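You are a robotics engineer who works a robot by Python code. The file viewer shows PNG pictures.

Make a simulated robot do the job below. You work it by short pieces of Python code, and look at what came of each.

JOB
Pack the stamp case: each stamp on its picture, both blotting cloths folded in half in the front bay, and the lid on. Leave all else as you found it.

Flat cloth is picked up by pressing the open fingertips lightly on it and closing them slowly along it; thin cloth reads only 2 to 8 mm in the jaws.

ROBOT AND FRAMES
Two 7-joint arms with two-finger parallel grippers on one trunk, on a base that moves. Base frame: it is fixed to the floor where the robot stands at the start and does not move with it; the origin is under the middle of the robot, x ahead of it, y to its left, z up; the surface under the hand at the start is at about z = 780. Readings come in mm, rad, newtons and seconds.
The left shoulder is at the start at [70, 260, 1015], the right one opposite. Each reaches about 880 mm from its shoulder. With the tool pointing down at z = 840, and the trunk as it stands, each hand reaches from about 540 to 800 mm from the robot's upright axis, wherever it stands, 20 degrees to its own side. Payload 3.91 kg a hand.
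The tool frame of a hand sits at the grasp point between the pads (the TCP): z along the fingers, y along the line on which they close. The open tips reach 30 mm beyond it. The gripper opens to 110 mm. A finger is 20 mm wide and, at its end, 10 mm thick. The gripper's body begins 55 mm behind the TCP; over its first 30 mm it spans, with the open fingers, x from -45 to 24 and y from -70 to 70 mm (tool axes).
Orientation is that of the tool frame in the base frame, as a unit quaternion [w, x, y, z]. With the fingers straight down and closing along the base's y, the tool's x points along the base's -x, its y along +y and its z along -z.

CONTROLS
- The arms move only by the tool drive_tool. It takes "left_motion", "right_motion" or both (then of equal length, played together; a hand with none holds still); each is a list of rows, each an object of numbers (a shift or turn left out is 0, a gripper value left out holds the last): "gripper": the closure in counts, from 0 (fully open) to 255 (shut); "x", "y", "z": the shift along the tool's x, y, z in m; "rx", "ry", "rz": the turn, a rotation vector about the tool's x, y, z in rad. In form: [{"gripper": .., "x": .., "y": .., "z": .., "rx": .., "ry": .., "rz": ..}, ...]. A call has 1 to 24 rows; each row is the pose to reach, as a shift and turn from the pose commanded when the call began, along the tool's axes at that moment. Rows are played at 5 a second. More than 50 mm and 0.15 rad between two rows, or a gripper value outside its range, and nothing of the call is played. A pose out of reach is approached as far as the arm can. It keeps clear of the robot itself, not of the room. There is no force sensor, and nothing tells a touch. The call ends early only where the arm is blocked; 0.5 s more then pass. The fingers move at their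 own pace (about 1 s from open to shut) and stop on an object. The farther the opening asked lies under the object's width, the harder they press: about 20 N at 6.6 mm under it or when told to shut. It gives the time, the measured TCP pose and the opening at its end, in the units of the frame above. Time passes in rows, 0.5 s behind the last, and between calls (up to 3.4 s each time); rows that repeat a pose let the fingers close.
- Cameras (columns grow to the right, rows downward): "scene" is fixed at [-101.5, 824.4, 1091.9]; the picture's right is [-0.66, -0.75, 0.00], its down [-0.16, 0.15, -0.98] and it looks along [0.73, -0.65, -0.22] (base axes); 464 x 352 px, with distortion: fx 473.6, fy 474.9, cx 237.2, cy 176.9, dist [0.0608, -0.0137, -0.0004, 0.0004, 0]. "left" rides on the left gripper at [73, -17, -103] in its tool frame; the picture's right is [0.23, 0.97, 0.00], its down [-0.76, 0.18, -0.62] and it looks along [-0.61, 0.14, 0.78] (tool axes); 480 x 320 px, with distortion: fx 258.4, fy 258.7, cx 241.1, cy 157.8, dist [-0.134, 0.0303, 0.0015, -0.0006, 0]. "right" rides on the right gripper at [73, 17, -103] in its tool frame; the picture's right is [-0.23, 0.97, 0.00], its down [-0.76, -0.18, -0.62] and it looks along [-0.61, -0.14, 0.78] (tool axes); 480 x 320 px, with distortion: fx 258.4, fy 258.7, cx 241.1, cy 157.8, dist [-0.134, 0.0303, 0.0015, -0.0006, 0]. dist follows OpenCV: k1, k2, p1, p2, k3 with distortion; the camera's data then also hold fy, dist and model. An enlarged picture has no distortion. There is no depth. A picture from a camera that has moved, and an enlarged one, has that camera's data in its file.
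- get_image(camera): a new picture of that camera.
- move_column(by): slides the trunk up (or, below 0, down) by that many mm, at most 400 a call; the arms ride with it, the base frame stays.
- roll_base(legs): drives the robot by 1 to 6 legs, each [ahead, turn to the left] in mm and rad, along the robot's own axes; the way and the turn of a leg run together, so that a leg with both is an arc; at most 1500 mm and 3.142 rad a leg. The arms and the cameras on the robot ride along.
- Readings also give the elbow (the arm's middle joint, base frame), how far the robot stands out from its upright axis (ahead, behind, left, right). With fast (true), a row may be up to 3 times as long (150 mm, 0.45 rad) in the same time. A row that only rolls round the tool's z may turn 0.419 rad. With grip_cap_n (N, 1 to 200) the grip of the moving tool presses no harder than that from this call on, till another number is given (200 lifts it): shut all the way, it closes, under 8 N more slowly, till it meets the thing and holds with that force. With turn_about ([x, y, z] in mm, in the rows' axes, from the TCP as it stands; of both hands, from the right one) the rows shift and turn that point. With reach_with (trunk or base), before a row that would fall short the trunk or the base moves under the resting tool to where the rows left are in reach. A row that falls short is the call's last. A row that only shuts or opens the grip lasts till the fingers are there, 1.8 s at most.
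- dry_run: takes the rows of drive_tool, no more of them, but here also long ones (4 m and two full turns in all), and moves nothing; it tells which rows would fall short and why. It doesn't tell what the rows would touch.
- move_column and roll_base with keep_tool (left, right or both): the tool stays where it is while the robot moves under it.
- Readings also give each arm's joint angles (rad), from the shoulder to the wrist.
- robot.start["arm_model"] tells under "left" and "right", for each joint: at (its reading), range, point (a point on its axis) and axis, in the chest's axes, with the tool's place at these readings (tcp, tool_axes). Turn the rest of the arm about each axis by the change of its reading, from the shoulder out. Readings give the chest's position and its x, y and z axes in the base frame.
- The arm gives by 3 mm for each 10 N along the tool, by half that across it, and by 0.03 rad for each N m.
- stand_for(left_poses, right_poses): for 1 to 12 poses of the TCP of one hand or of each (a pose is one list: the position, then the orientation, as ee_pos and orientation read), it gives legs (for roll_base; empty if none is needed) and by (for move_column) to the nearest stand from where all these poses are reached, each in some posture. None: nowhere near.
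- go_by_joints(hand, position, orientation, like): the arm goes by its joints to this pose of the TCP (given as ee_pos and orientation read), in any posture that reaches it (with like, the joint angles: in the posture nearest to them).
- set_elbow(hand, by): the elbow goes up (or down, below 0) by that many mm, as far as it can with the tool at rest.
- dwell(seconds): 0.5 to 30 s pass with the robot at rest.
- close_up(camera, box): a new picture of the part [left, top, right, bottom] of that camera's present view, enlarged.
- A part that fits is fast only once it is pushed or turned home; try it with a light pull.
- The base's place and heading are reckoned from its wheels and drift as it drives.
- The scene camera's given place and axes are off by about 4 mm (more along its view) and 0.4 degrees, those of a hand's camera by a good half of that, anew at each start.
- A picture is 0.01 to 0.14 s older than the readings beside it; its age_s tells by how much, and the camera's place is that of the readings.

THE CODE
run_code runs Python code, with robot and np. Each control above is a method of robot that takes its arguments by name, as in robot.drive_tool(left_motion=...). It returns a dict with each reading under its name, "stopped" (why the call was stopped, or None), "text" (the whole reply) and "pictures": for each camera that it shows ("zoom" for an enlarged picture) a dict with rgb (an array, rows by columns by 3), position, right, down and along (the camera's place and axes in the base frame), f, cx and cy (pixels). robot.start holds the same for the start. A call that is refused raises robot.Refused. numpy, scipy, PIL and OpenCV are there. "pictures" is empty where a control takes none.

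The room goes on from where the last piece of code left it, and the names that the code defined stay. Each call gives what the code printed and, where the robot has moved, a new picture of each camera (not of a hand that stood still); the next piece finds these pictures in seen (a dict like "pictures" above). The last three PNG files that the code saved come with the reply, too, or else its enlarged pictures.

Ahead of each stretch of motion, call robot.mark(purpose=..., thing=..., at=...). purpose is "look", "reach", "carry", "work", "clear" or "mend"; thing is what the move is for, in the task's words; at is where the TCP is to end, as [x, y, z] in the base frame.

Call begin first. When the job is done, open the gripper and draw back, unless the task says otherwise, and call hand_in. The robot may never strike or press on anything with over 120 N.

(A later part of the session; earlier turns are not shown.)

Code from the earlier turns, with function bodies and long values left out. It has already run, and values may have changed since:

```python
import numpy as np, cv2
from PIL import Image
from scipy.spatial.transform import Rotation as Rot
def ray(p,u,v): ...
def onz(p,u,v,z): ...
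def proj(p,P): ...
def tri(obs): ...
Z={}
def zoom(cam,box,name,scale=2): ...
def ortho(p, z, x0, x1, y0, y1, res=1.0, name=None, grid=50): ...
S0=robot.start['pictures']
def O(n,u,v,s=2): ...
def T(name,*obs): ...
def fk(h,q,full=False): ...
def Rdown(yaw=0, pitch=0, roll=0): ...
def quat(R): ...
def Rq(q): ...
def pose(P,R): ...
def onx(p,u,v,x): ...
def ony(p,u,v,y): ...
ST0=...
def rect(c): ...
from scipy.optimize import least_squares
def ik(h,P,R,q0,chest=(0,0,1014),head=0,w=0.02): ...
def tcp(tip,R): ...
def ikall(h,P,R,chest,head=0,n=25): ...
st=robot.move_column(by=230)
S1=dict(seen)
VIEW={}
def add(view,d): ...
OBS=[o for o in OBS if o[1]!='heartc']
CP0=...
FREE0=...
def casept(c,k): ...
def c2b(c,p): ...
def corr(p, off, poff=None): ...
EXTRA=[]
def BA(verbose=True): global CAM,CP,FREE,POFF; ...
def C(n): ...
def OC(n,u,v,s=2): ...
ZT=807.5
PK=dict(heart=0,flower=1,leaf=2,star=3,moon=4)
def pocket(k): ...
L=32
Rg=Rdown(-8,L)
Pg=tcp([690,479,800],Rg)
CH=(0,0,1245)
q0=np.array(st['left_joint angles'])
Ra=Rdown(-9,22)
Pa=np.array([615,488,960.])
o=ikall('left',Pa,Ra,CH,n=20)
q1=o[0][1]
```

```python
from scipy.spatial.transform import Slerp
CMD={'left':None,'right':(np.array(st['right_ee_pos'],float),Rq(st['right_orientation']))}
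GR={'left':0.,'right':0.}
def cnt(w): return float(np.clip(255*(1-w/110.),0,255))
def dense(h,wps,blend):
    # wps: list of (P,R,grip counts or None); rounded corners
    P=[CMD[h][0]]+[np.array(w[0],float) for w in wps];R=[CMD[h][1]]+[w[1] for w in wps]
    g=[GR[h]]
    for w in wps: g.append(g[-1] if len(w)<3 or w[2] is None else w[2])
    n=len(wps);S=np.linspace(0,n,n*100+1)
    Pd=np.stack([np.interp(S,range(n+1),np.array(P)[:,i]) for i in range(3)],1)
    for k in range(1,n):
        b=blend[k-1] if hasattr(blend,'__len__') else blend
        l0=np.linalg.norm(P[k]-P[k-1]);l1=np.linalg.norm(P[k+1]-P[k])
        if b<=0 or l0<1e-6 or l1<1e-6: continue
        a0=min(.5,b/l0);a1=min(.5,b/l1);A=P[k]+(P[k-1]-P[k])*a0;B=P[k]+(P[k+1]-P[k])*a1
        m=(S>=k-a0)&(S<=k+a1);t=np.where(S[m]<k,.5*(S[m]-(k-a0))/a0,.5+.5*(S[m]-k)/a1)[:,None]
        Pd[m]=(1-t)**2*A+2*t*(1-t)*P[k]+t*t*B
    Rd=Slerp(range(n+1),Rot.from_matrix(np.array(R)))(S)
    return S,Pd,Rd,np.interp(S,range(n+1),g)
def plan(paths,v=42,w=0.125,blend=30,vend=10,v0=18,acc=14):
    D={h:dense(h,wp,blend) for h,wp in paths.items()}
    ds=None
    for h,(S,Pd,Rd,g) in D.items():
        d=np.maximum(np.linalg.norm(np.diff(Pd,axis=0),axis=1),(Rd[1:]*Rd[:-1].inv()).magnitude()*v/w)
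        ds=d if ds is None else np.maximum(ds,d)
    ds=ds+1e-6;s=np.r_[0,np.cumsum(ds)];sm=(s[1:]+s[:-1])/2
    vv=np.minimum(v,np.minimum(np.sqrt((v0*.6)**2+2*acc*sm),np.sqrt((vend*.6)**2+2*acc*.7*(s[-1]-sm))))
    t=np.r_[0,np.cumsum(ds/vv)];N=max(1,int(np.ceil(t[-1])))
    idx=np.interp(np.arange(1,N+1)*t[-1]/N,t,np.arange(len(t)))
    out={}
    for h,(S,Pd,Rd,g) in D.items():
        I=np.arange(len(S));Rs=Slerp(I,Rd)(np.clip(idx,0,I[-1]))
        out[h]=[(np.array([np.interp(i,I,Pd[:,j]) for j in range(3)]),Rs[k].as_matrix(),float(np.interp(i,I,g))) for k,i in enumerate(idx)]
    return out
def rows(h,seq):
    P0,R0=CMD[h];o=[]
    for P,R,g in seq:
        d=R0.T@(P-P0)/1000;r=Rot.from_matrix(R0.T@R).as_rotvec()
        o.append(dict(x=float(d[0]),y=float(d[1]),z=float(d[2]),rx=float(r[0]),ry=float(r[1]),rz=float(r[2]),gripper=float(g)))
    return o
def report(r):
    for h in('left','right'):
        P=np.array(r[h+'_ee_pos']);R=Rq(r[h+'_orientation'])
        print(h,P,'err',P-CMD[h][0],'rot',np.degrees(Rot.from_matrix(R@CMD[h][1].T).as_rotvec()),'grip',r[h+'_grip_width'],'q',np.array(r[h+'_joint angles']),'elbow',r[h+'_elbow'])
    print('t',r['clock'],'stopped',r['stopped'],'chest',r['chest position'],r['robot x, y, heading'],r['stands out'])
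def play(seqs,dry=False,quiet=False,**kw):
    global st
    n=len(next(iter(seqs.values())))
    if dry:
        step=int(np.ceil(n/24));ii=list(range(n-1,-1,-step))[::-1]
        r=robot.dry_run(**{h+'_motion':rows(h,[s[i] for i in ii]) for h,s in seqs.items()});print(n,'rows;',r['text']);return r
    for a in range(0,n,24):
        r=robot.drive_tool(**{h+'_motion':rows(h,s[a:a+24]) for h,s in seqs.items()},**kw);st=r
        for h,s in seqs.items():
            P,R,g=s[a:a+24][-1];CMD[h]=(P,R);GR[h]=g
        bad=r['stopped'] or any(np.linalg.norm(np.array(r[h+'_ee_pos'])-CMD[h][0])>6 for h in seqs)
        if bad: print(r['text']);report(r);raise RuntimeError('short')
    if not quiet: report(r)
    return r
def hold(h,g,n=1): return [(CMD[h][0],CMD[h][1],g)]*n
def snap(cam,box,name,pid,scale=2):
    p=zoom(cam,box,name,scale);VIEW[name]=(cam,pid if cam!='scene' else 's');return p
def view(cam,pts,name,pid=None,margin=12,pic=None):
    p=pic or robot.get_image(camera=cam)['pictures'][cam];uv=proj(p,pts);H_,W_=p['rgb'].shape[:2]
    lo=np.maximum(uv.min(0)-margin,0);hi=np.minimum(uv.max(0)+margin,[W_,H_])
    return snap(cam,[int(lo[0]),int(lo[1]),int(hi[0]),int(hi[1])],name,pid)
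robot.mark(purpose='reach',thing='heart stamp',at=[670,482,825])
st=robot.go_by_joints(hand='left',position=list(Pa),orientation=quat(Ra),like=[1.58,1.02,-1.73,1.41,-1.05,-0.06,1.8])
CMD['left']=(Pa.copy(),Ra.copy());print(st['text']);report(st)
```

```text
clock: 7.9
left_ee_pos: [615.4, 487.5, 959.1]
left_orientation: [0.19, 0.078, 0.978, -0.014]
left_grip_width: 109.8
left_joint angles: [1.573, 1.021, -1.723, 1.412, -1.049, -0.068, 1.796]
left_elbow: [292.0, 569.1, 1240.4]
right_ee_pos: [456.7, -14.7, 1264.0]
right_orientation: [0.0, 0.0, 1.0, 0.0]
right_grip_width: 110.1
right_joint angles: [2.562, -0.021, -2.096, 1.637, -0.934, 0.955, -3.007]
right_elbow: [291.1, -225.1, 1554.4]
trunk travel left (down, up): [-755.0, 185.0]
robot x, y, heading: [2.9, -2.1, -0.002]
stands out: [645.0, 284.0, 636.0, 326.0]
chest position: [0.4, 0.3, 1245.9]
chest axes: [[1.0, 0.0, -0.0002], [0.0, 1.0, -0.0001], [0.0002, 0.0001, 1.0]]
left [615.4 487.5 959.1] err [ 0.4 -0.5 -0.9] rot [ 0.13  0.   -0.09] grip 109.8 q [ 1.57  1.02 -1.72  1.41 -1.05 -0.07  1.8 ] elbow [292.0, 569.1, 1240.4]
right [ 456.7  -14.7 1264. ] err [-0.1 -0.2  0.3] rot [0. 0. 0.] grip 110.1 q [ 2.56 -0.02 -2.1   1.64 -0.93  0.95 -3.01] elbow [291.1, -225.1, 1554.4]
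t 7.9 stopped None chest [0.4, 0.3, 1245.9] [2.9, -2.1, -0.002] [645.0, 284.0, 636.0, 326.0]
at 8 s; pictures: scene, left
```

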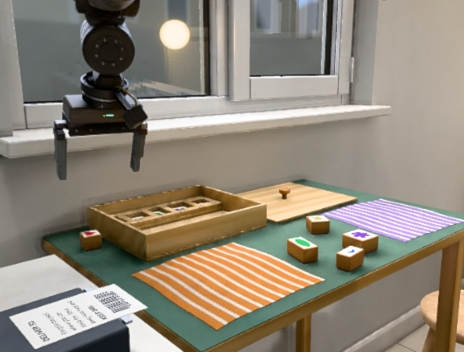

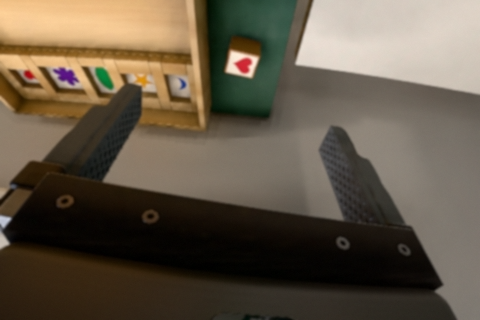

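```python
S2=dict(seen)
snap('left',[0,35,125,125],'l5','L2');
snap('left',[145,30,285,135],'l6','L2');
snap('scene',[40,110,160,195],'z9','s');
```

```text
l5 2.97 times; it has an f, cx and cy of its own (320, 480, 3) 766.2 828.2 420.4
l6 2.85 times; it has an f, cx and cy of its own (320, 480, 3) 737.7 319.3 385.2
z9 3.92 times; it has an f, cx and cy of its own (354, 464, 3) 1857.3 765.9 272.2
at 8 s; pictures: l5.png, l6.png, z9.png
```

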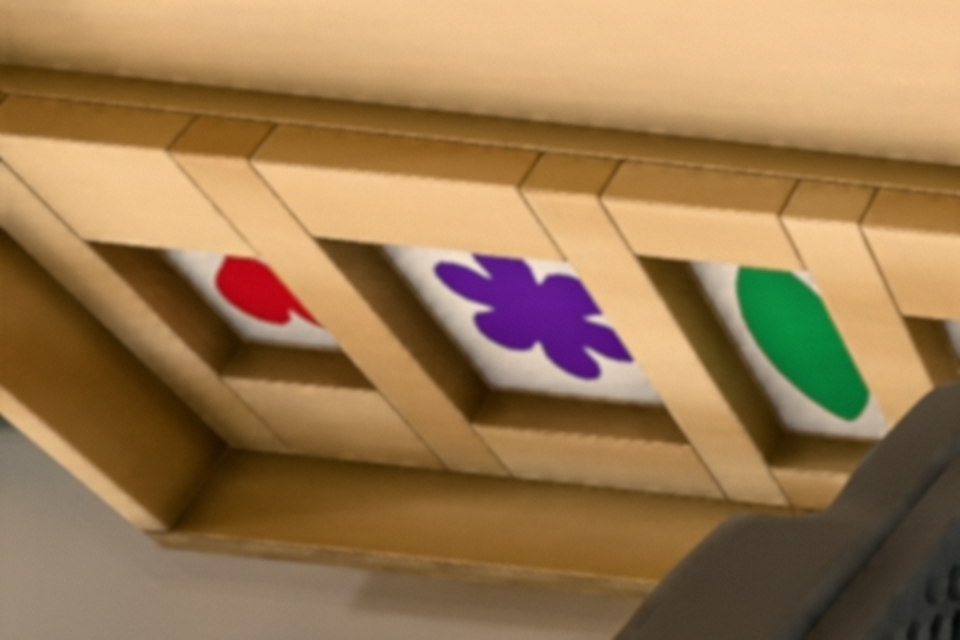

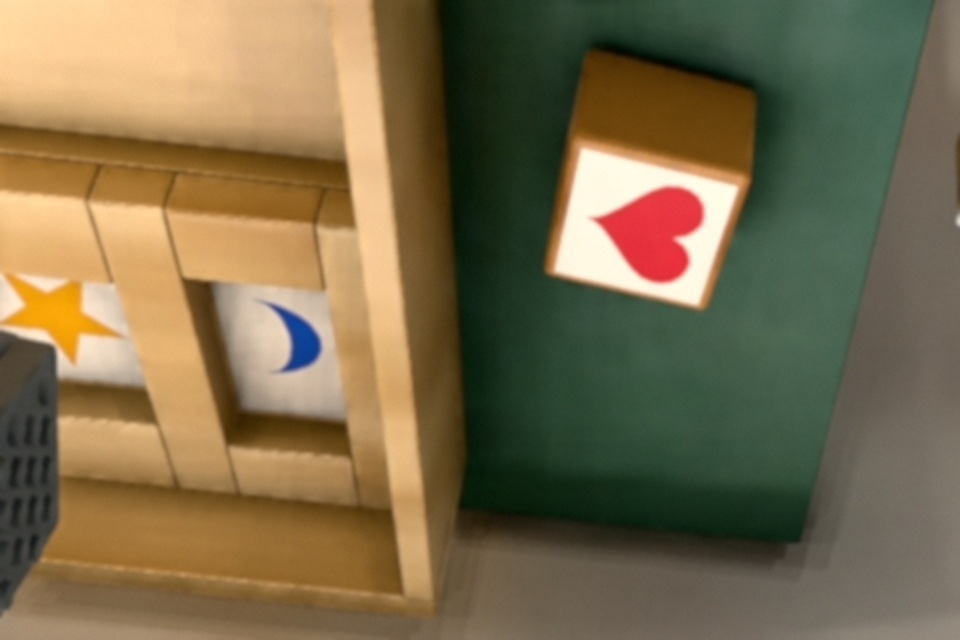

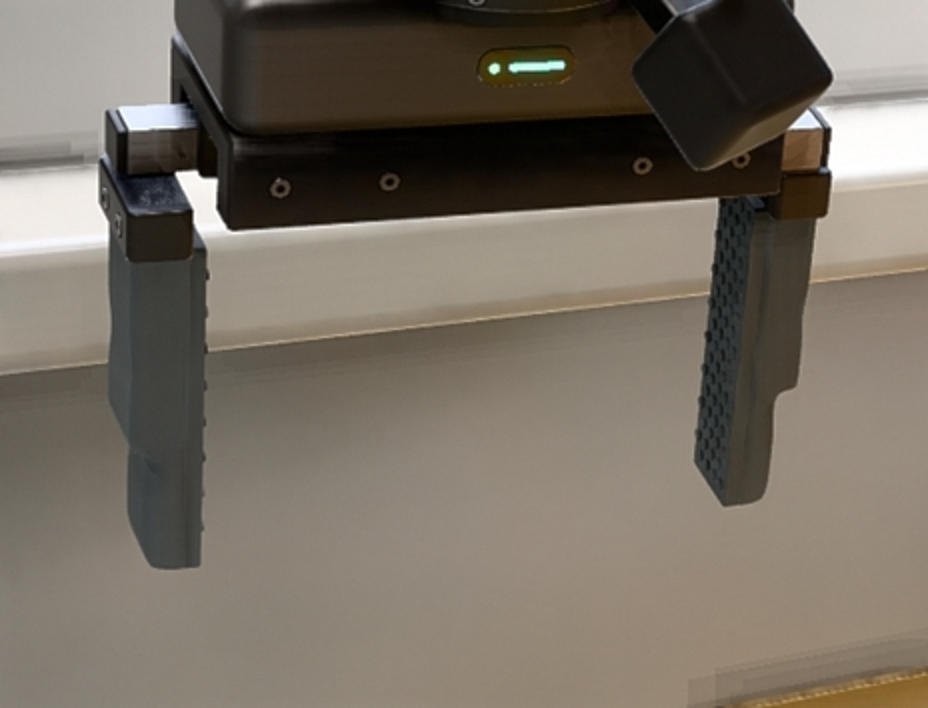

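```python
snap('left',[100,70,180,135],'l7','L2');
snap('left',[300,110,380,175],'l8','L2');
def tool2b(r,h,p): return np.array(r[h+'_ee_pos'])+Rq(r[h+'_orientation'])@np.array(p,float)
ST2=st
for n in('l7','l8','z9'):
    for p in([10,55,30],[-10,55,30],[10,-55,30],[-10,-55,30]): print(n,p,(proj(C(n),tool2b(st,'left',p))[0]+.5)*2-.5)
```

```text
l7 4.56 times; it has an f, cx and cy of its own (320, 480, 3) 1178.9 721.2 424.7
l8 4.72 times; it has an f, cx and cy of its own (320, 480, 3) 1218.5 -243.2 236.2
l7 [10, 55, 30] [2319.8   529.41]
l7 [-10, 55, 30] [2190.34  772.26]
l7 [10, -55, 30] [569.63 158.3 ]
l7 [-10, -55, 30] [569.12 456.69]
l8 [10, 55, 30] [420.46 141.64]
l8 [-10, 55, 30] [286.64 392.65]
l8 [10, -55, 30] [-1388.51  -241.93]
l8 [-10, -55, 30] [-1389.03    66.49]
z9 [10, 55, 30] [196.7 566.8]
z9 [-10, 55, 30] [172.4  514.67]
z9 [10, -55, 30] [715.35 507.14]
z9 [-10, -55, 30] [684.19 459.63]
at 8 s; pictures: l7.png, l8.png
```

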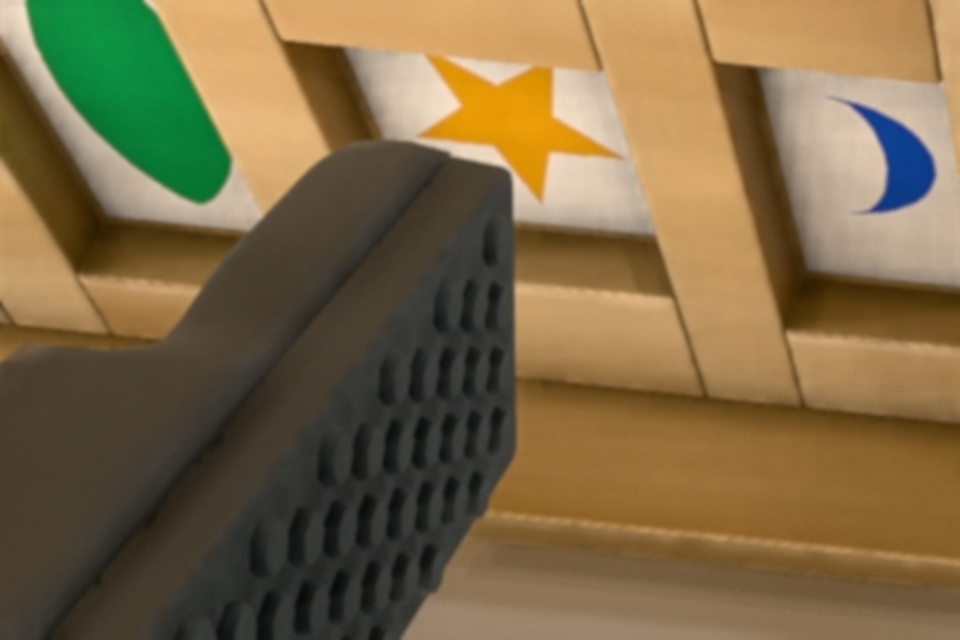

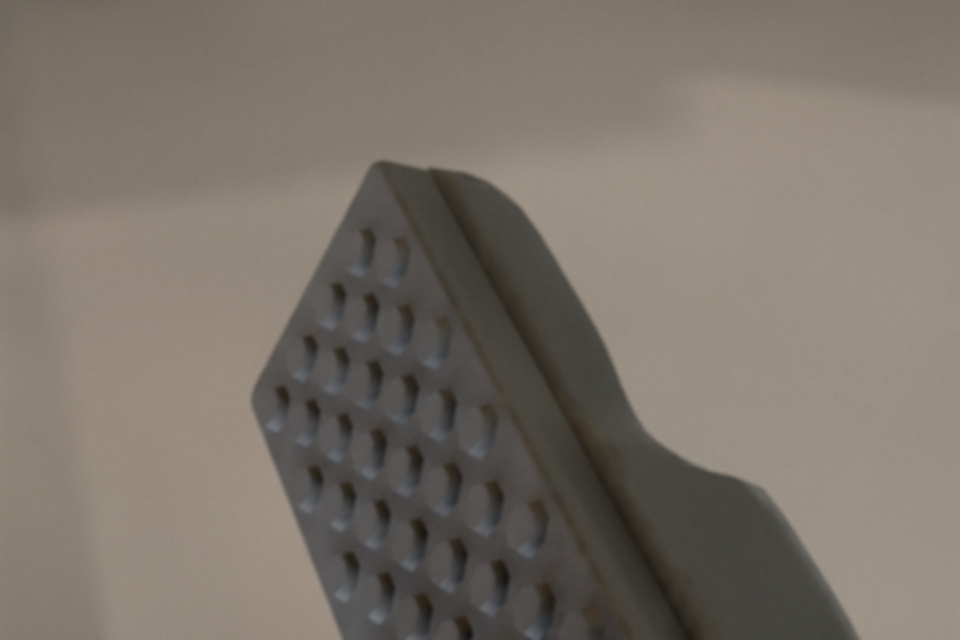

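```python
add('l5',{'s1':(169,150),'s2':(251,158),'s3':(519,188),'s4':(600,196),'s5':(781,215),'s6':(861,224),'n0':(87,240),'n1':(254,257),'f0':(220,377),'f1':(376,389),'n2':(314,237),'n3':(567,262),'f2':(472,423),'f3':(691,444),'n4':(636,255),'n5':(808,272),'f4':(768,467),'n6':(903,316)})
add('l6',{'s7':(89,199),'s8':(165,207),'s9':(316,223),'n7':(112,283),'n8':(183,279),'n9':(326,290),'f7':(158,422),'f8':(228,445),'f9':(351,456),'BLt':(433,615),'hearttip':(589,218)})
add('l7',{'n6':(281,40),'n7':(603,71),'n8':(715,62),'n9':(942,83),'f7':(674,297),'f8':(786,329),'f4':(77,273)})
TOOLOBS=[('l7',ST2,'left',[10,-55.3,30],(511,166)),('l7',ST2,'left',[-10,-55.3,30],(514,461)),('l8',ST2,'left',[10,55.3,30],(378,156)),('l8',ST2,'left',[-10,55.3,30],(249,400)),
 ('z9',ST2,'left',[10,55.3,30],(201,567)),('z9',ST2,'left',[10,-55.3,30],(724,506)),('z9',ST2,'left',[-10,-55.3,30],(695,463))]
def toolres(c,F,cam,po):
    r=[]
    for n,s_,h,p,uv in TOOLOBS:
        cn,pid=VIEW[n];pc=corr(Z[n],cam[cn]);P=tool2b(s_,h,p)
        dist=np.linalg.norm(P-pc['position']);e=proj(pc,P)[0]-((np.array(uv)+.5)/2-.5)
        r+=list(e*dist/pc['f']/(0.35 if cn!='scene' else 0.9))
    return np.array(r)
EXTRA.append(toolres)
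BA();print(toolres(CP,FREE,CAM,POFF))
for k in PK: print(k,pocket(k))
print('heart l6',rect([onz(*OC('l6',*o),FREE['hearttip'][2]) for o in [(581,147),(739,186),(701,305),(553,272)]]))
```

```text
l1 rms 0.23 []
l2 rms 0.08 []
l3 rms 0.55 []
l4 rms 0.45 []
l5 rms 0.79 [('s1', array([-2.3,  0.2])), ('n1', array([2.5, 0.3]))]
l6 rms 0.78 []
l7 rms 0.51 []
r1 rms 0.0 []
r2 rms 0.4 []
r3 rms 0.27 []
r4 rms 0.56 []
r5 rms 0.55 []
z1 rms 0.78 [('s7', array([ 0.8, -2.6]))]
z2 rms 1.24 [('s1', array([1.8, 0.5])), ('f3', array([-2.2, -0. ])), ('BRt', array([-5. , -1.2]))]
z3 rms 0.85 [('f7', array([ 2.3, -0.5])), ('s6', array([2.1, 0. ]))]
z4 rms 0.2 []
z5 rms 0.89 [('FLt', array([-2.1,  0.8]))]
z6 rms 0.99 [('orR', array([ 2.3, -0.2]))]
z7 rms 0.49 []
{'x0': (559.8, 0.7), 'y0': (157.5, 0.9), 'yaw': (-0.4, 0.1), 'zt': (780.0, 0.7), 'W': (284.7, 0.7), 'D': (224.6, 0.7), 'H': (48.5, 0.3), 'hb': (23.6, 0.3), 'ub': (138.3, 0.4), 'uc': (178.7, 0.4), 'd0': (17.1, 0.1), 'd1': (23.9, 0.2), 'd2': (28.1, 0.1), 'd3': (20.2, 0.1), 'd4': (24.1, 0.1), 'v0': (21.8, 0.3), 'v1': (54.9, 0.4), 'v2': (70.5, 0.3), 'v3': (118.1, 0.4), 'v4': (133.1, 0.4), 'v5': (165.4, 0.5), 'v6': (180.2, 0.5), 'v7': (220.1, 0.6), 'v8': (235.1, 0.6), 'v9': (263.2, 0.6)}
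{'hearttip': array([689.24, 472.  , 807.07]), 'lidFL': array([550.77, 136.1 , 788.25]), 'lidFR': array([ 549.43, -148.5 ,  788.4 ]), 'orR': array([534.08, 272.16, 780.92]), 'orL': array([533.17, 489.06, 781.94]), 'starc': array([469.92, 102.57, 807.92]), 'puL': array([538.98,  10.4 , 779.86])}
{'scene': array([ 2.04, -3.93, -7.03,  0.07, -0.13,  0.04]), 'left': array([ 2.25, -1.26,  0.06,  0.14, -0.02, -0.1 ]), 'right': array([ 3.46, -0.6 ,  1.93, -0.08, -0.05,  0.09])}
{'L0': array([ 0.17, -0.72, -0.29, -0.03,  0.  , -0.03]), 'L1': array([-0.18,  0.33,  0.41,  0.02,  0.  ,  0.03]), 'L2': array([ 0.16, -0.15,  0.57, -0.03, -0.01, -0.03]), 'R0': array([-0.05,  0.01,  0.11,  0.02, -0.03, -0.  ]), 'R1': array([ 0.16,  0.36, -0.3 , -0.02,  0.01, -0.02])}
[ 0.35 -0.37  0.54  0.24  0.1  -0.9  -0.3   0.34  0.7  -0.43 -0.09 -0.13 -0.61 -1.25]
heart [738.77 194.48 803.56]
flower [739.18 250.46 803.56]
leaf [739.59 305.39 803.56]
star [739.97 356.27 803.56]
moon [740.33 405.27 803.56]
heart l6 (array([690.93, 481.54]), np.float64(28.5), np.float64(80.9), np.float64(28.1), np.float64(-9.2))
at 8 s; pictures: none, as the robot has not moved
```

```python
CP0.update(CP); FREE0.update({k:list(v) for k,v in FREE.items()})
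L=32;DEP=8.5;FW=2.5;ZT=807.7
def hd(a): return np.array([np.cos(np.radians(a)),np.sin(np.radians(a)),0])
def stamp_pose(c,ztop,yaw):
    R=Rdown(yaw,L);tip=np.array([c[0],c[1],ztop-DEP])+FW*hd(yaw);return tcp(tip,R),R
Pg,Rg=stamp_pose([690.9,481.5],ZT,-9.1)
seq=plan({'left':[(Pg-35*Rg[:,2]+[0,0,12],Rg,cnt(42)),(Pg,Rg,cnt(42))]},blend=20)
play(seq,dry=True)
robot.mark(purpose='reach',thing='heart stamp',at=list(Pg))
play(seq)
play({'left':hold('left',255)})
```

```text
6 rows; every row is in reach
left [678.9 484.2 824.8] err [1.23 0.58 0.16] rot [ 0.01  0.08 -0.09] grip 41.7 q [ 1.26  0.84 -1.76  1.05 -0.55 -0.02  1.64] elbow [328.6, 521.9, 1156.8]
right [ 457.   -14.1 1264.3] err [0.2 0.4 0.6] rot [0. 0. 0.] grip 110.1 q [ 2.57 -0.02 -2.1   1.63 -0.94  0.96 -3.01] elbow [288.6, -223.8, 1553.0]
t 9.6 stopped None chest [0.1, 0.8, 1244.1] [2.9, -2.1, -0.002] [706.0, 284.0, 594.0, 326.0]
left [678.5 483.8 824.4] err [ 0.83  0.18 -0.24] rot [ 0.01  0.08 -0.09] grip 0.0 q [ 1.26  0.85 -1.76  1.06 -0.55 -0.02  1.65] elbow [328.6, 521.9, 1156.8]
right [ 457.1  -14.3 1264.2] err [0.3 0.2 0.5] rot [0. 0. 0.] grip 110.1 q [ 2.57 -0.02 -2.1   1.63 -0.94  0.96 -3.01] elbow [288.6, -223.8, 1553.0]
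t 10.4 stopped None chest [0.2, 0.6, 1244.1] [2.9, -2.1, -0.002] [703.0, 284.0, 594.0, 326.0]
at 10 s; pictures: scene, left
```

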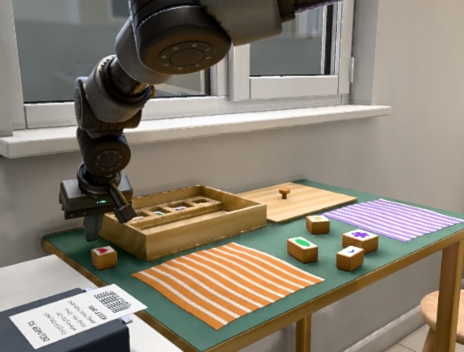

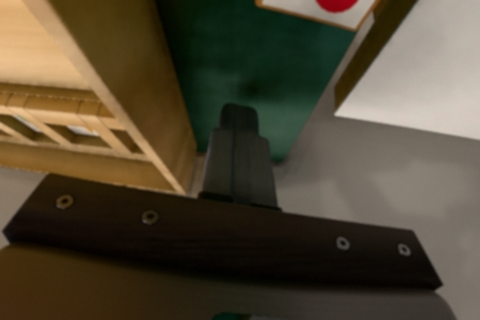

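```python
S3=dict(seen);ST3=st
print(st['text'],st['pictures'].keys())
snap('scene',[60,205,138,275],'z10','s');
snap('left',[200,0,400,135],'l9','L3');
for p in([10,0,30],[-10,0,30]): print(tool2b(st,'left',p),(proj(C('z10'),tool2b(st,'left',p))[0]+.5)*2-.5,(proj(C('l9'),tool2b(st,'left',p))[0]+.5)*2-.5)
im=np.array(Image.open('z10.png'))
cs=[np.array([690.9,481.5,807.7])+15.2*(a*hd(-9.1)+b*hd(80.9)) for a,b in((1,1),(1,-1),(-1,-1),(-1,1))]
uv=(proj(C('z10'),cs)+.5)*2-.5
cv2.polylines(im,[uv.round().astype(np.int32)],True,(255,0,255),1);Image.fromarray(im).save('o1.png')
```

```text
clock: 10.4
left_ee_pos: [678.5, 483.8, 824.4]
left_orientation: [0.274, 0.077, 0.958, -0.022]
left_grip_width: 0.0
left_joint angles: [1.262, 0.846, -1.756, 1.056, -0.553, -0.023, 1.646]
left_elbow: [328.6, 521.9, 1156.8]
right_ee_pos: [457.1, -14.3, 1264.2]
right_orientation: [0.0, 0.0, 1.0, 0.0]
right_grip_width: 110.1
right_joint angles: [2.567, -0.023, -2.098, 1.632, -0.935, 0.962, -3.011]
right_elbow: [288.6, -223.8, 1553.0]
left joints allow a turn about the tool's z of: [5.061, -6.109]
trunk travel left (down, up): [-755.0, 185.0]
robot x, y, heading: [2.9, -2.1, -0.002]
stands out: [703.0, 284.0, 594.0, 326.0]
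chest position: [0.2, 0.6, 1244.1]
chest axes: [[1.0, 0.0, -0.0002], [0.0, 1.0, -0.0002], [0.0002, 0.0002, 1.0]] dict_keys([])
z10 5.10 times; it has an f, cx and cy of its own (354, 464, 3) 2415.1 932.1 -142.2
l9 2.09 times; it has an f, cx and cy of its own (320, 480, 3) 540.5 100.2 367.7
[685.78 482.62 793.65] [386.94 363.69] [203.73 512.49]
[702.54 479.91 804.22] [356.89 281.32] [172.   635.37]
at 10 s; pictures: z10.png, l9.png, o1.png
```

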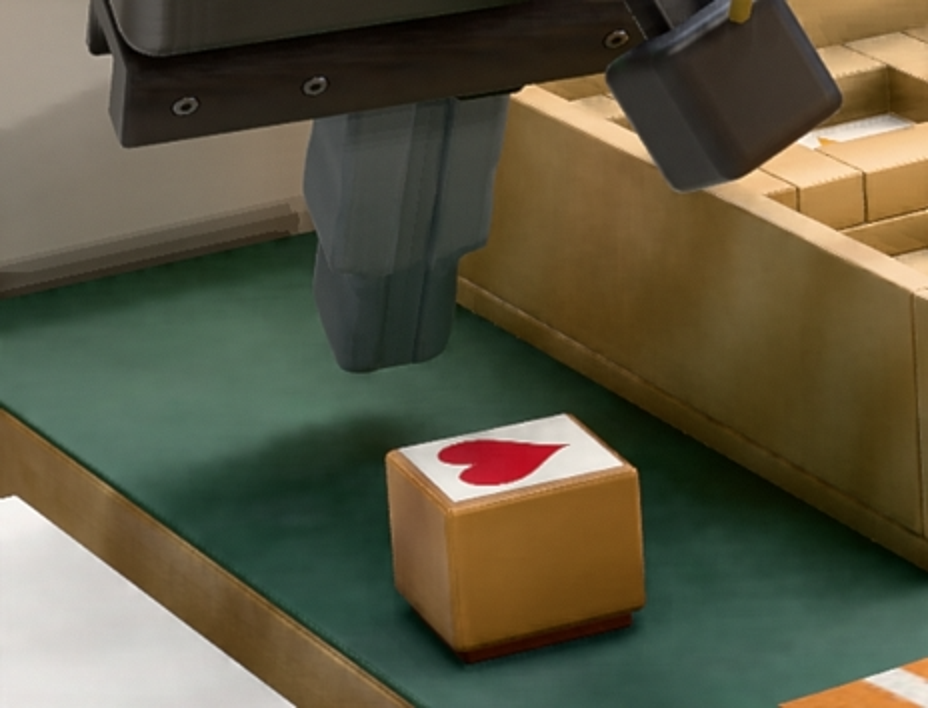

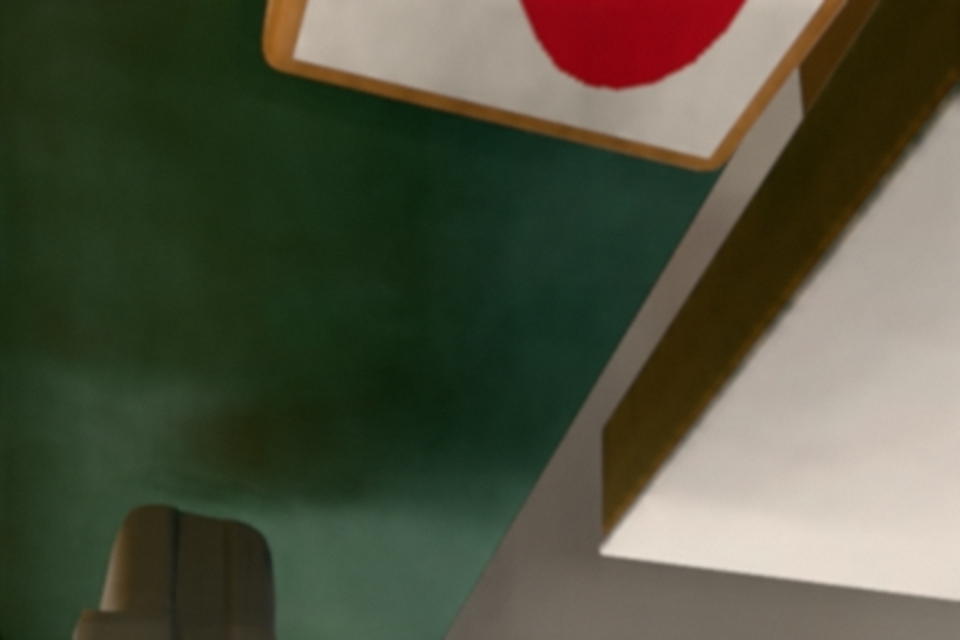

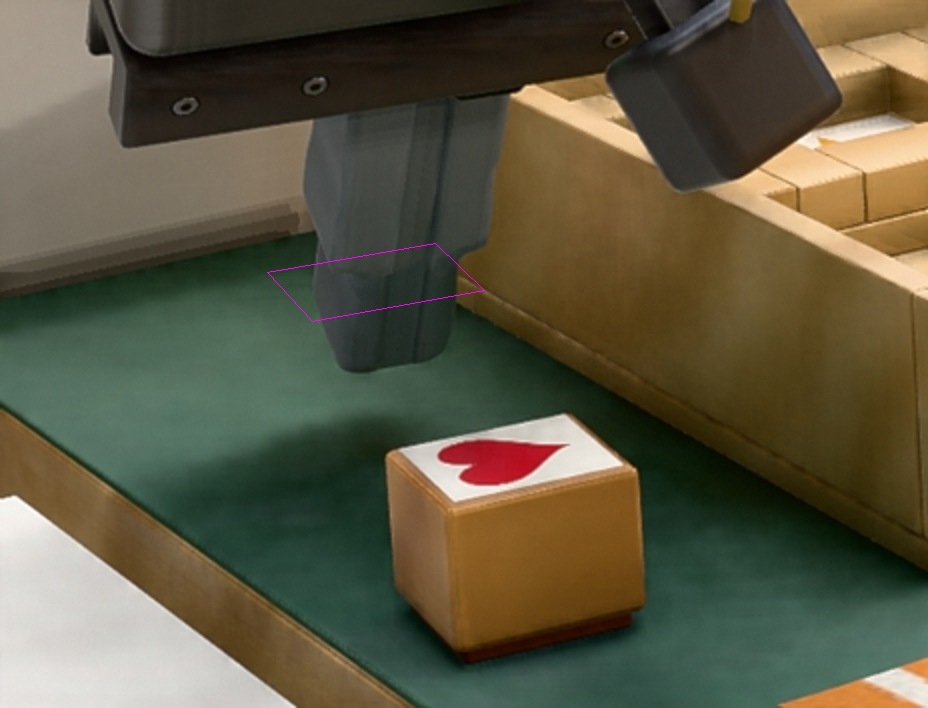

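```python
print('heart scene',rect([onz(*OC('z10',*o),807.7) for o in [(399,450),(566,414),(624,464),(454,502)]]))
a=onz(*OC('l9',293,60),807.7);b=onz(*OC('l9',708,160),807.7);print(a,b,np.linalg.norm(a-b),np.degrees(np.arctan2(*(b-a)[1::-1])))
d=np.abs(S3['scene']['rgb'].astype(int)-S2['scene']['rgb'].astype(int)).sum(2)
Image.fromarray(np.clip(d*3,0,255).astype(np.uint8)).resize((928,704)).save('o1.png')
snap('left',[0,60,210,200],'l10','L3');
im=np.array(Image.open('l10.png'))
for k in ['s7','s8','s9','n7','n8','n9','f7','f8','f9','BLt']:
    u=(proj(C('l10'),casept(CP,k))[0]+.5)*2-.5;cv2.circle(im,tuple(int(x) for x in u.round()),3,(255,0,255),-1)
Image.fromarray(im).save('l10.png')
```

```text
heart scene (array([594.45, 502.41]), np.float64(28.2), np.float64(-96.1), np.float64(27.3), np.float64(172.9))
[609.58 487.04 807.7 ] [613.05 514.84 807.7 ] 28.017171914946896 82.90209949684278
l10 1.97 times; it has an f, cx and cy of its own (320, 480, 3) 508.7 541.3 224.1
at 10 s; pictures: o1.png, l10.png
```

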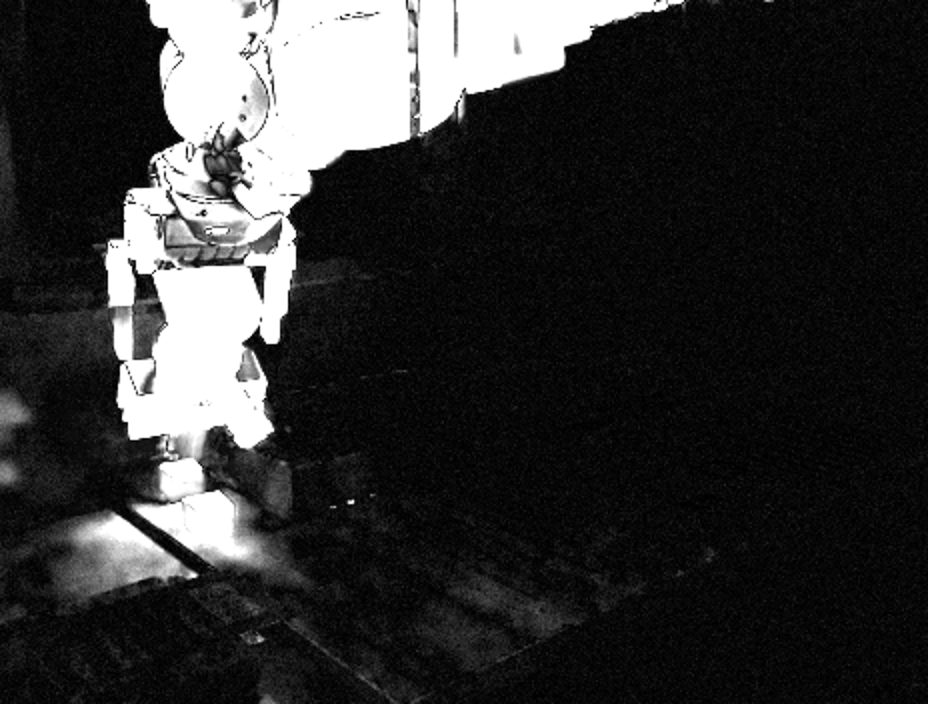

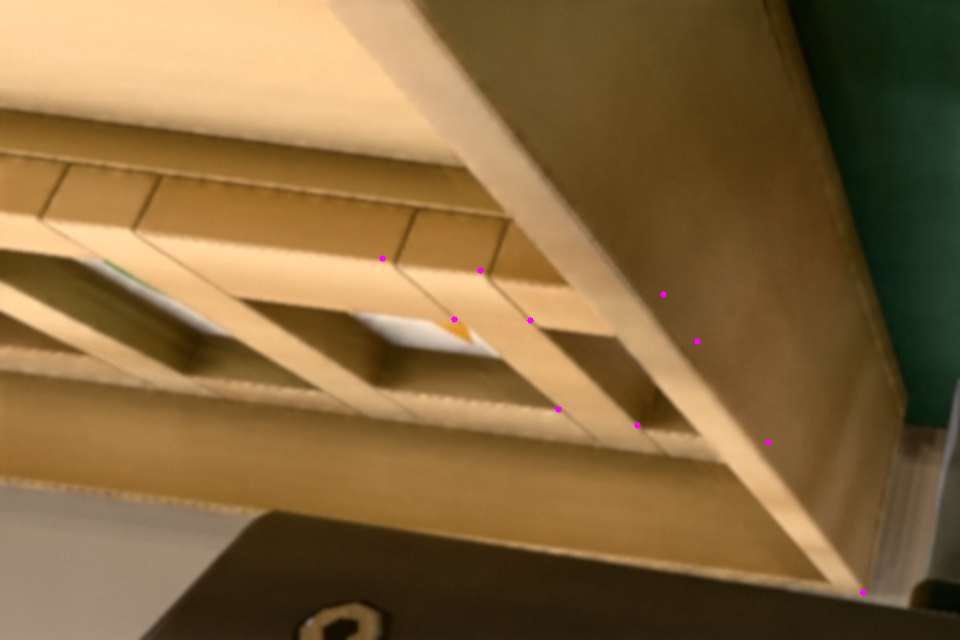

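```python
add('l10',{'s5':(42,220),'s6':(134,229),'s7':(394,263),'s8':(487,277),'n6':(232,297),'n8':(547,330),'f6':(360,389),'f4':(186,372),'BLt':(866,595)})
BA(False);print(CAM,POFF['L3'])
a=onz(*OC('l9',293,60),807.7);b=onz(*OC('l9',708,160),807.7);c=(a+b)/2-14.05*hd(-7.1);print(c)
print('heart scene',rect([onz(*OC('z10',*o),807.7) for o in [(399,450),(566,414),(624,464),(454,502)]]))
DEP=12;FW=3.5
Pg,Rg=stamp_pose([c[0]-.5,c[1]],ZT,-7)
P0,R0=CMD['left']
seq=plan({'left':[(P0-45*R0[:,2]+[0,3,0],R0,cnt(25)),(Pg-14*Rg[:,2]+[0,0,32],Rg,cnt(48)),(Pg,Rg,cnt(48))]},blend=18,v=32,vend=6)
play(seq,dry=True)
robot.mark(purpose='mend',thing='heart stamp',at=list(Pg))
play(seq)
snap('left',[160,20,340,140],'l11','L4');
snap('scene',[65,215,143,285],'z11','s');
```

```text
{'scene': array([ 2.27, -3.99, -7.25,  0.07, -0.16,  0.05]), 'left': array([ 2.24, -1.36, -0.07,  0.1 , -0.02, -0.12]), 'right': array([ 3.37, -0.3 ,  1.94, -0.1 , -0.05,  0.08])} [-0.92 -0.41 -0.26 -0.04  0.03 -0.03]
[596.07 502.09 807.7 ]
heart scene (array([594.79, 502.54]), np.float64(28.2), np.float64(-96.1), np.float64(27.3), np.float64(172.9))
7 rows; every row is in reach
left [584.1 502.5 819.5] err [ 0.84 -1.1  -1.64] rot [ 0.02 -0.   -0.15] grip 48.7 q [ 1.2   1.1  -1.75  1.45 -0.48 -0.2   1.7 ] elbow [251.8, 582.9, 1167.7]
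right [ 456.8  -14.3 1264.4] err [0.  0.2 0.7] rot [0. 0. 0.] grip 110.1 q [ 2.56 -0.02 -2.1   1.63 -0.94  0.96 -3.01] elbow [286.9, -225.2, 1553.8]
t 12.3 stopped None chest [-0.5, 0.1, 1245.6] [2.9, -2.1, -0.002] [611.0, 284.0, 652.0, 326.0]
l11 2.48 times; it has an f, cx and cy of its own (320, 480, 3) 641.5 215.4 364.2
z11 5.09 times; it has an f, cx and cy of its own (354, 464, 3) 2412.2 905.8 -192.2
at 12 s; pictures: scene, left, l11.png, z11.png
```

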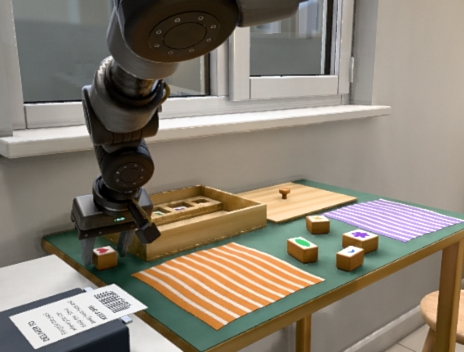

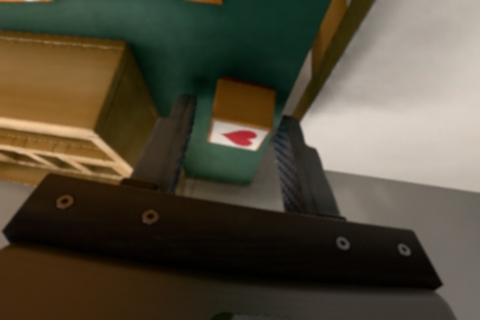

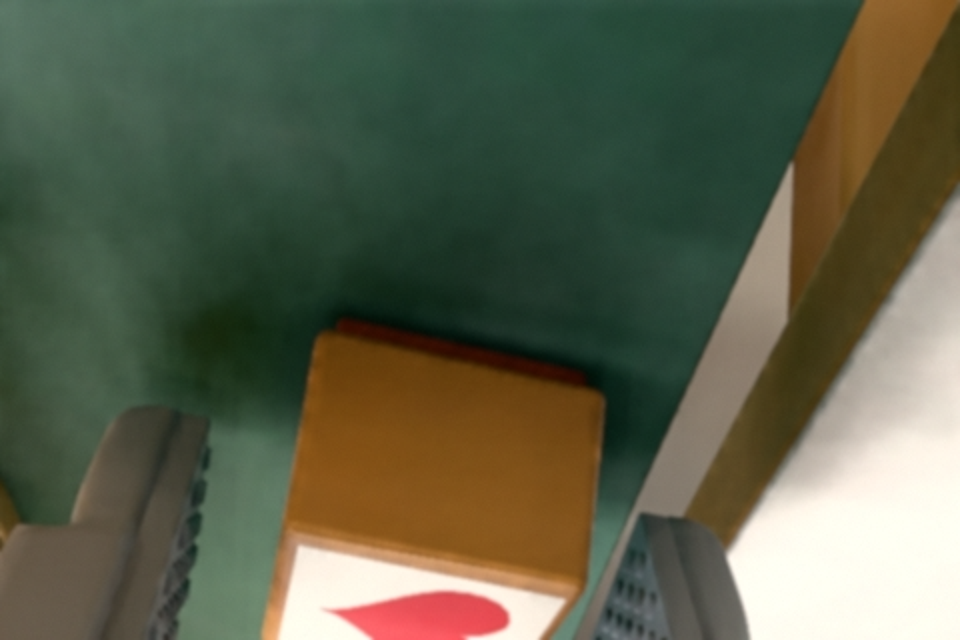

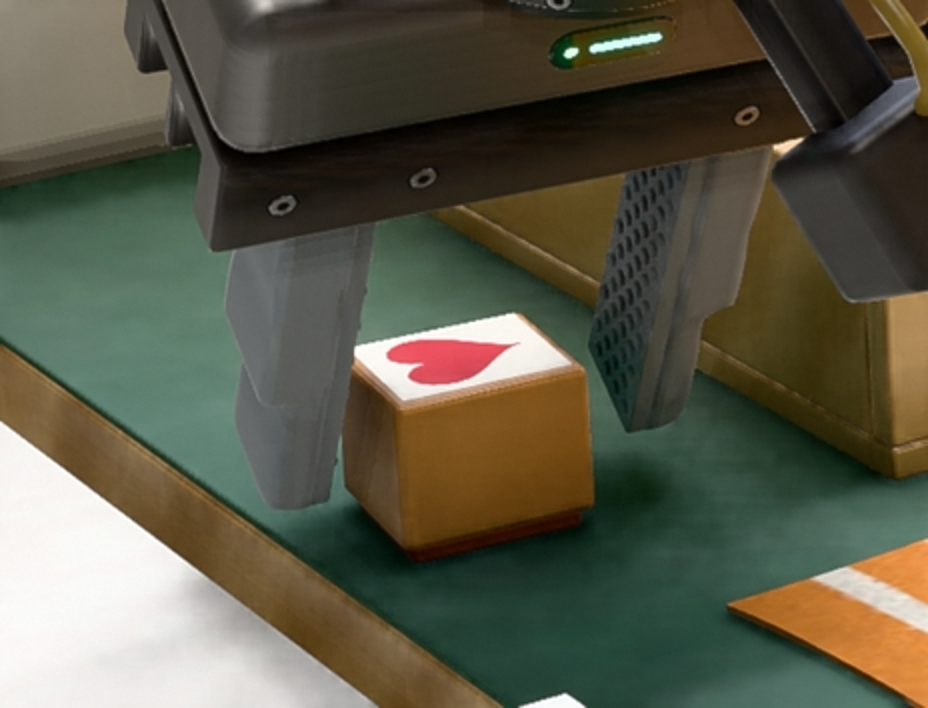

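```python
robot.mark(purpose='reach',thing='heart stamp',at=list(CMD['left'][0]))
play({'left':hold('left',255)},grip_cap_n=6)
snap('left',[180,65,310,165],'l12','L5');
snap('scene',[65,215,143,285],'z12','s');
```

```text
left [584.6 502.4 819.3] err [ 1.34 -1.2  -1.84] rot [-0.12  0.01 -0.08] grip 31.8 q [ 1.2   1.1  -1.75  1.45 -0.48 -0.2   1.7 ] elbow [251.8, 582.9, 1167.7]
right [ 457.   -14.3 1264.3] err [0.2 0.2 0.6] rot [0. 0. 0.] grip 110.1 q [ 2.56 -0.02 -2.1   1.63 -0.94  0.96 -3.01] elbow [286.9, -225.2, 1553.8]
t 14.1 stopped None chest [-0.3, -0.0, 1245.6] [2.9, -2.1, -0.002] [610.0, 284.0, 652.0, 326.0]
l12 3.12 times; it has an f, cx and cy of its own (320, 480, 3) 805.2 227.0 297.4
z12 5.09 times; it has an f, cx and cy of its own (354, 464, 3) 2412.2 905.8 -192.2
at 14 s; pictures: scene, left, l12.png, z12.png
```

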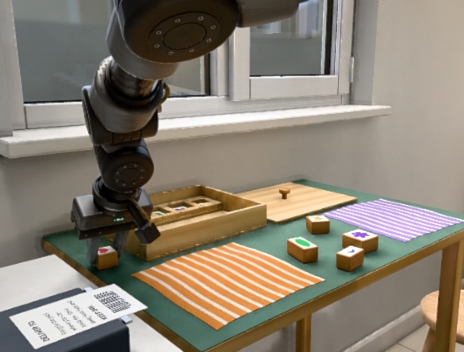

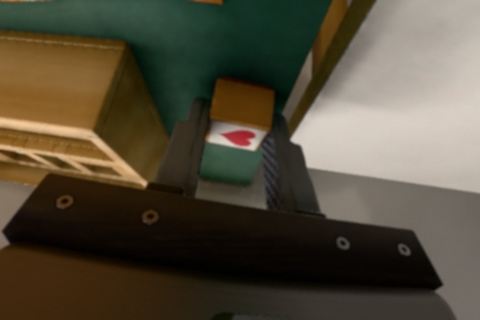

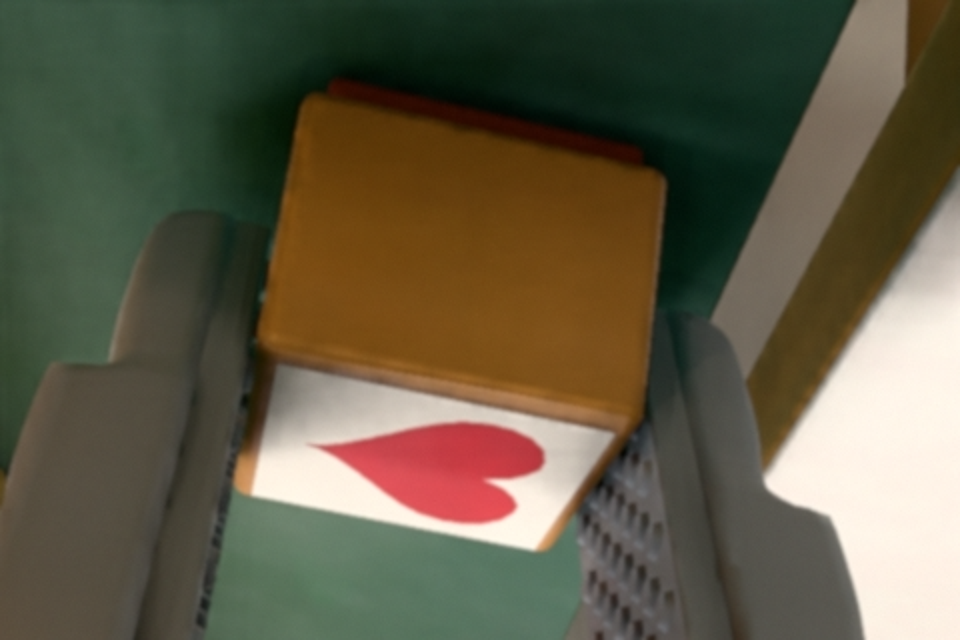

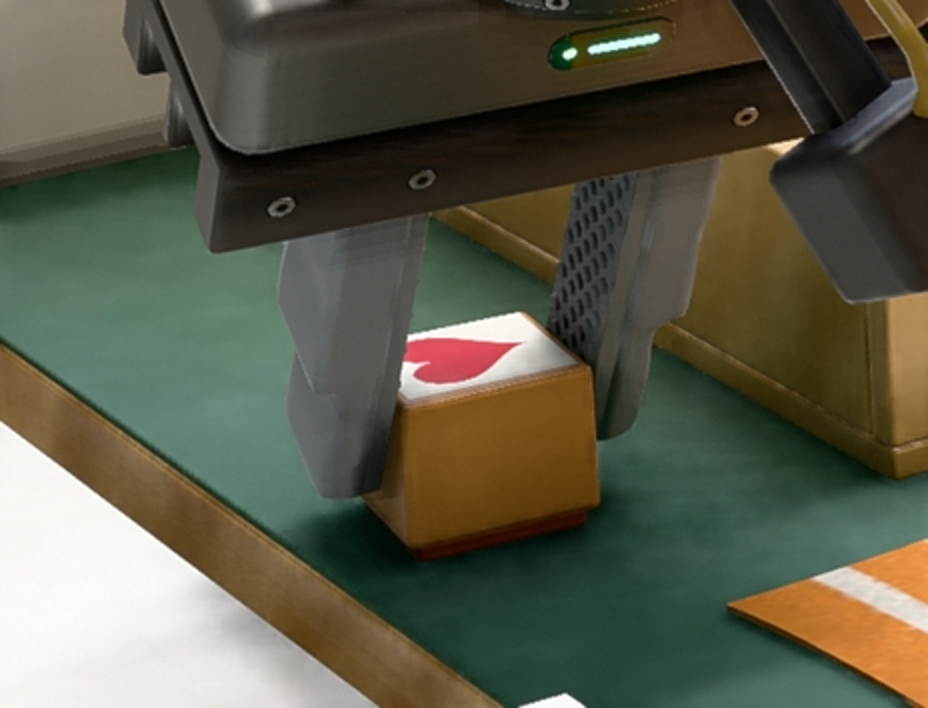

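```python
a=onz(*OC('z2',272,269),803.6);b=onx(*OC('z2',272,321),a[0]);print('pocket depth',a-b)
a=onz(*OC('z1',371,322),803.6);b=onx(*OC('z1',371,377),a[0]);print('pocket depth',a-b)
def meas(r,h='left'): return np.array(r[h+'_ee_pos'],float),Rq(r[h+'_orientation'])
HELD={}
def inhand(name,corners,ztop=807.7):
    c=rect([onz(*OC(name,*o),ztop) for o in corners]);print(c)
    P,R=meas(st);yawh=np.degrees(np.arctan2(-R[0,1],R[1,1]))
    HELD['p']=R.T@(np.r_[c[0],ztop]-P);print('in tool',HELD['p'],'hand yaw',yawh,'tip depth',ztop-(P+30*R[:,2])[2])
inhand('l12',[(277,364),(613,432),(537,550),(252,496)])
def over(k,dz,dx=0,dy=0):
    # hand pose with the stamp's bottom dz above the pocket floor
    R=Rdown(CP['yaw'],L);top=pocket(k)+[dx,dy,-10+27.7+dz];return top-R@HELD['p'],R
P0,R0=CMD['left'];Ph,Rh=over('heart',15)
seq=plan({'left':[(P0+[0,-4,72],R0),(Ph+[-62,14,42],Rh),(Ph+[-6,0,14],Rh),(Ph,Rh)]},blend=[35,45,8],vend=6)
play(seq,dry=True)
robot.mark(purpose='carry',thing='heart stamp',at=list(over('heart',3)[0]))
play(seq)
snap('left',[170,45,320,165],'l13','L6');
snap('scene',[160,165,238,235],'z13','s');
```

```text
pocket depth [ 0.   -0.33 10.37]
pocket depth [ 0.   -0.53 10.19]
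(array([597.47, 503.06]), np.float64(28.0), np.float64(83.2), np.float64(28.0), np.float64(-6.4))
in tool [-4.61  2.26 16.56] hand yaw -7.075189738541995 tip depth 13.83900527569017
13 rows; every row is in reach
left [726.  192.4 846.8] err [-0.74  0.15 -1.01] rot [-0.2   0.31 -0.12] grip 31.8 q [ 1.32  0.33 -1.69  1.06 -0.82 -0.46  2.16] elbow [425.3, 354.7, 1147.5]
right [ 457.2  -14.4 1264.2] err [0.4 0.1 0.5] rot [0. 0. 0.] grip 110.1 q [ 2.56 -0.02 -2.1   1.64 -0.94  0.96 -3.01] elbow [286.9, -225.2, 1553.8]
t 17.2 stopped None chest [-0.1, -0.0, 1246.0] [2.9, -2.1, -0.002] [751.0, 284.0, 428.0, 326.0]
l13 2.57 times; it has an f, cx and cy of its own (320, 480, 3) 663.0 229.1 301.4
z13 5.08 times; it has an f, cx and cy of its own (354, 464, 3) 2403.8 425.5 60.3
at 17 s; pictures: scene, left, l13.png, z13.png
```

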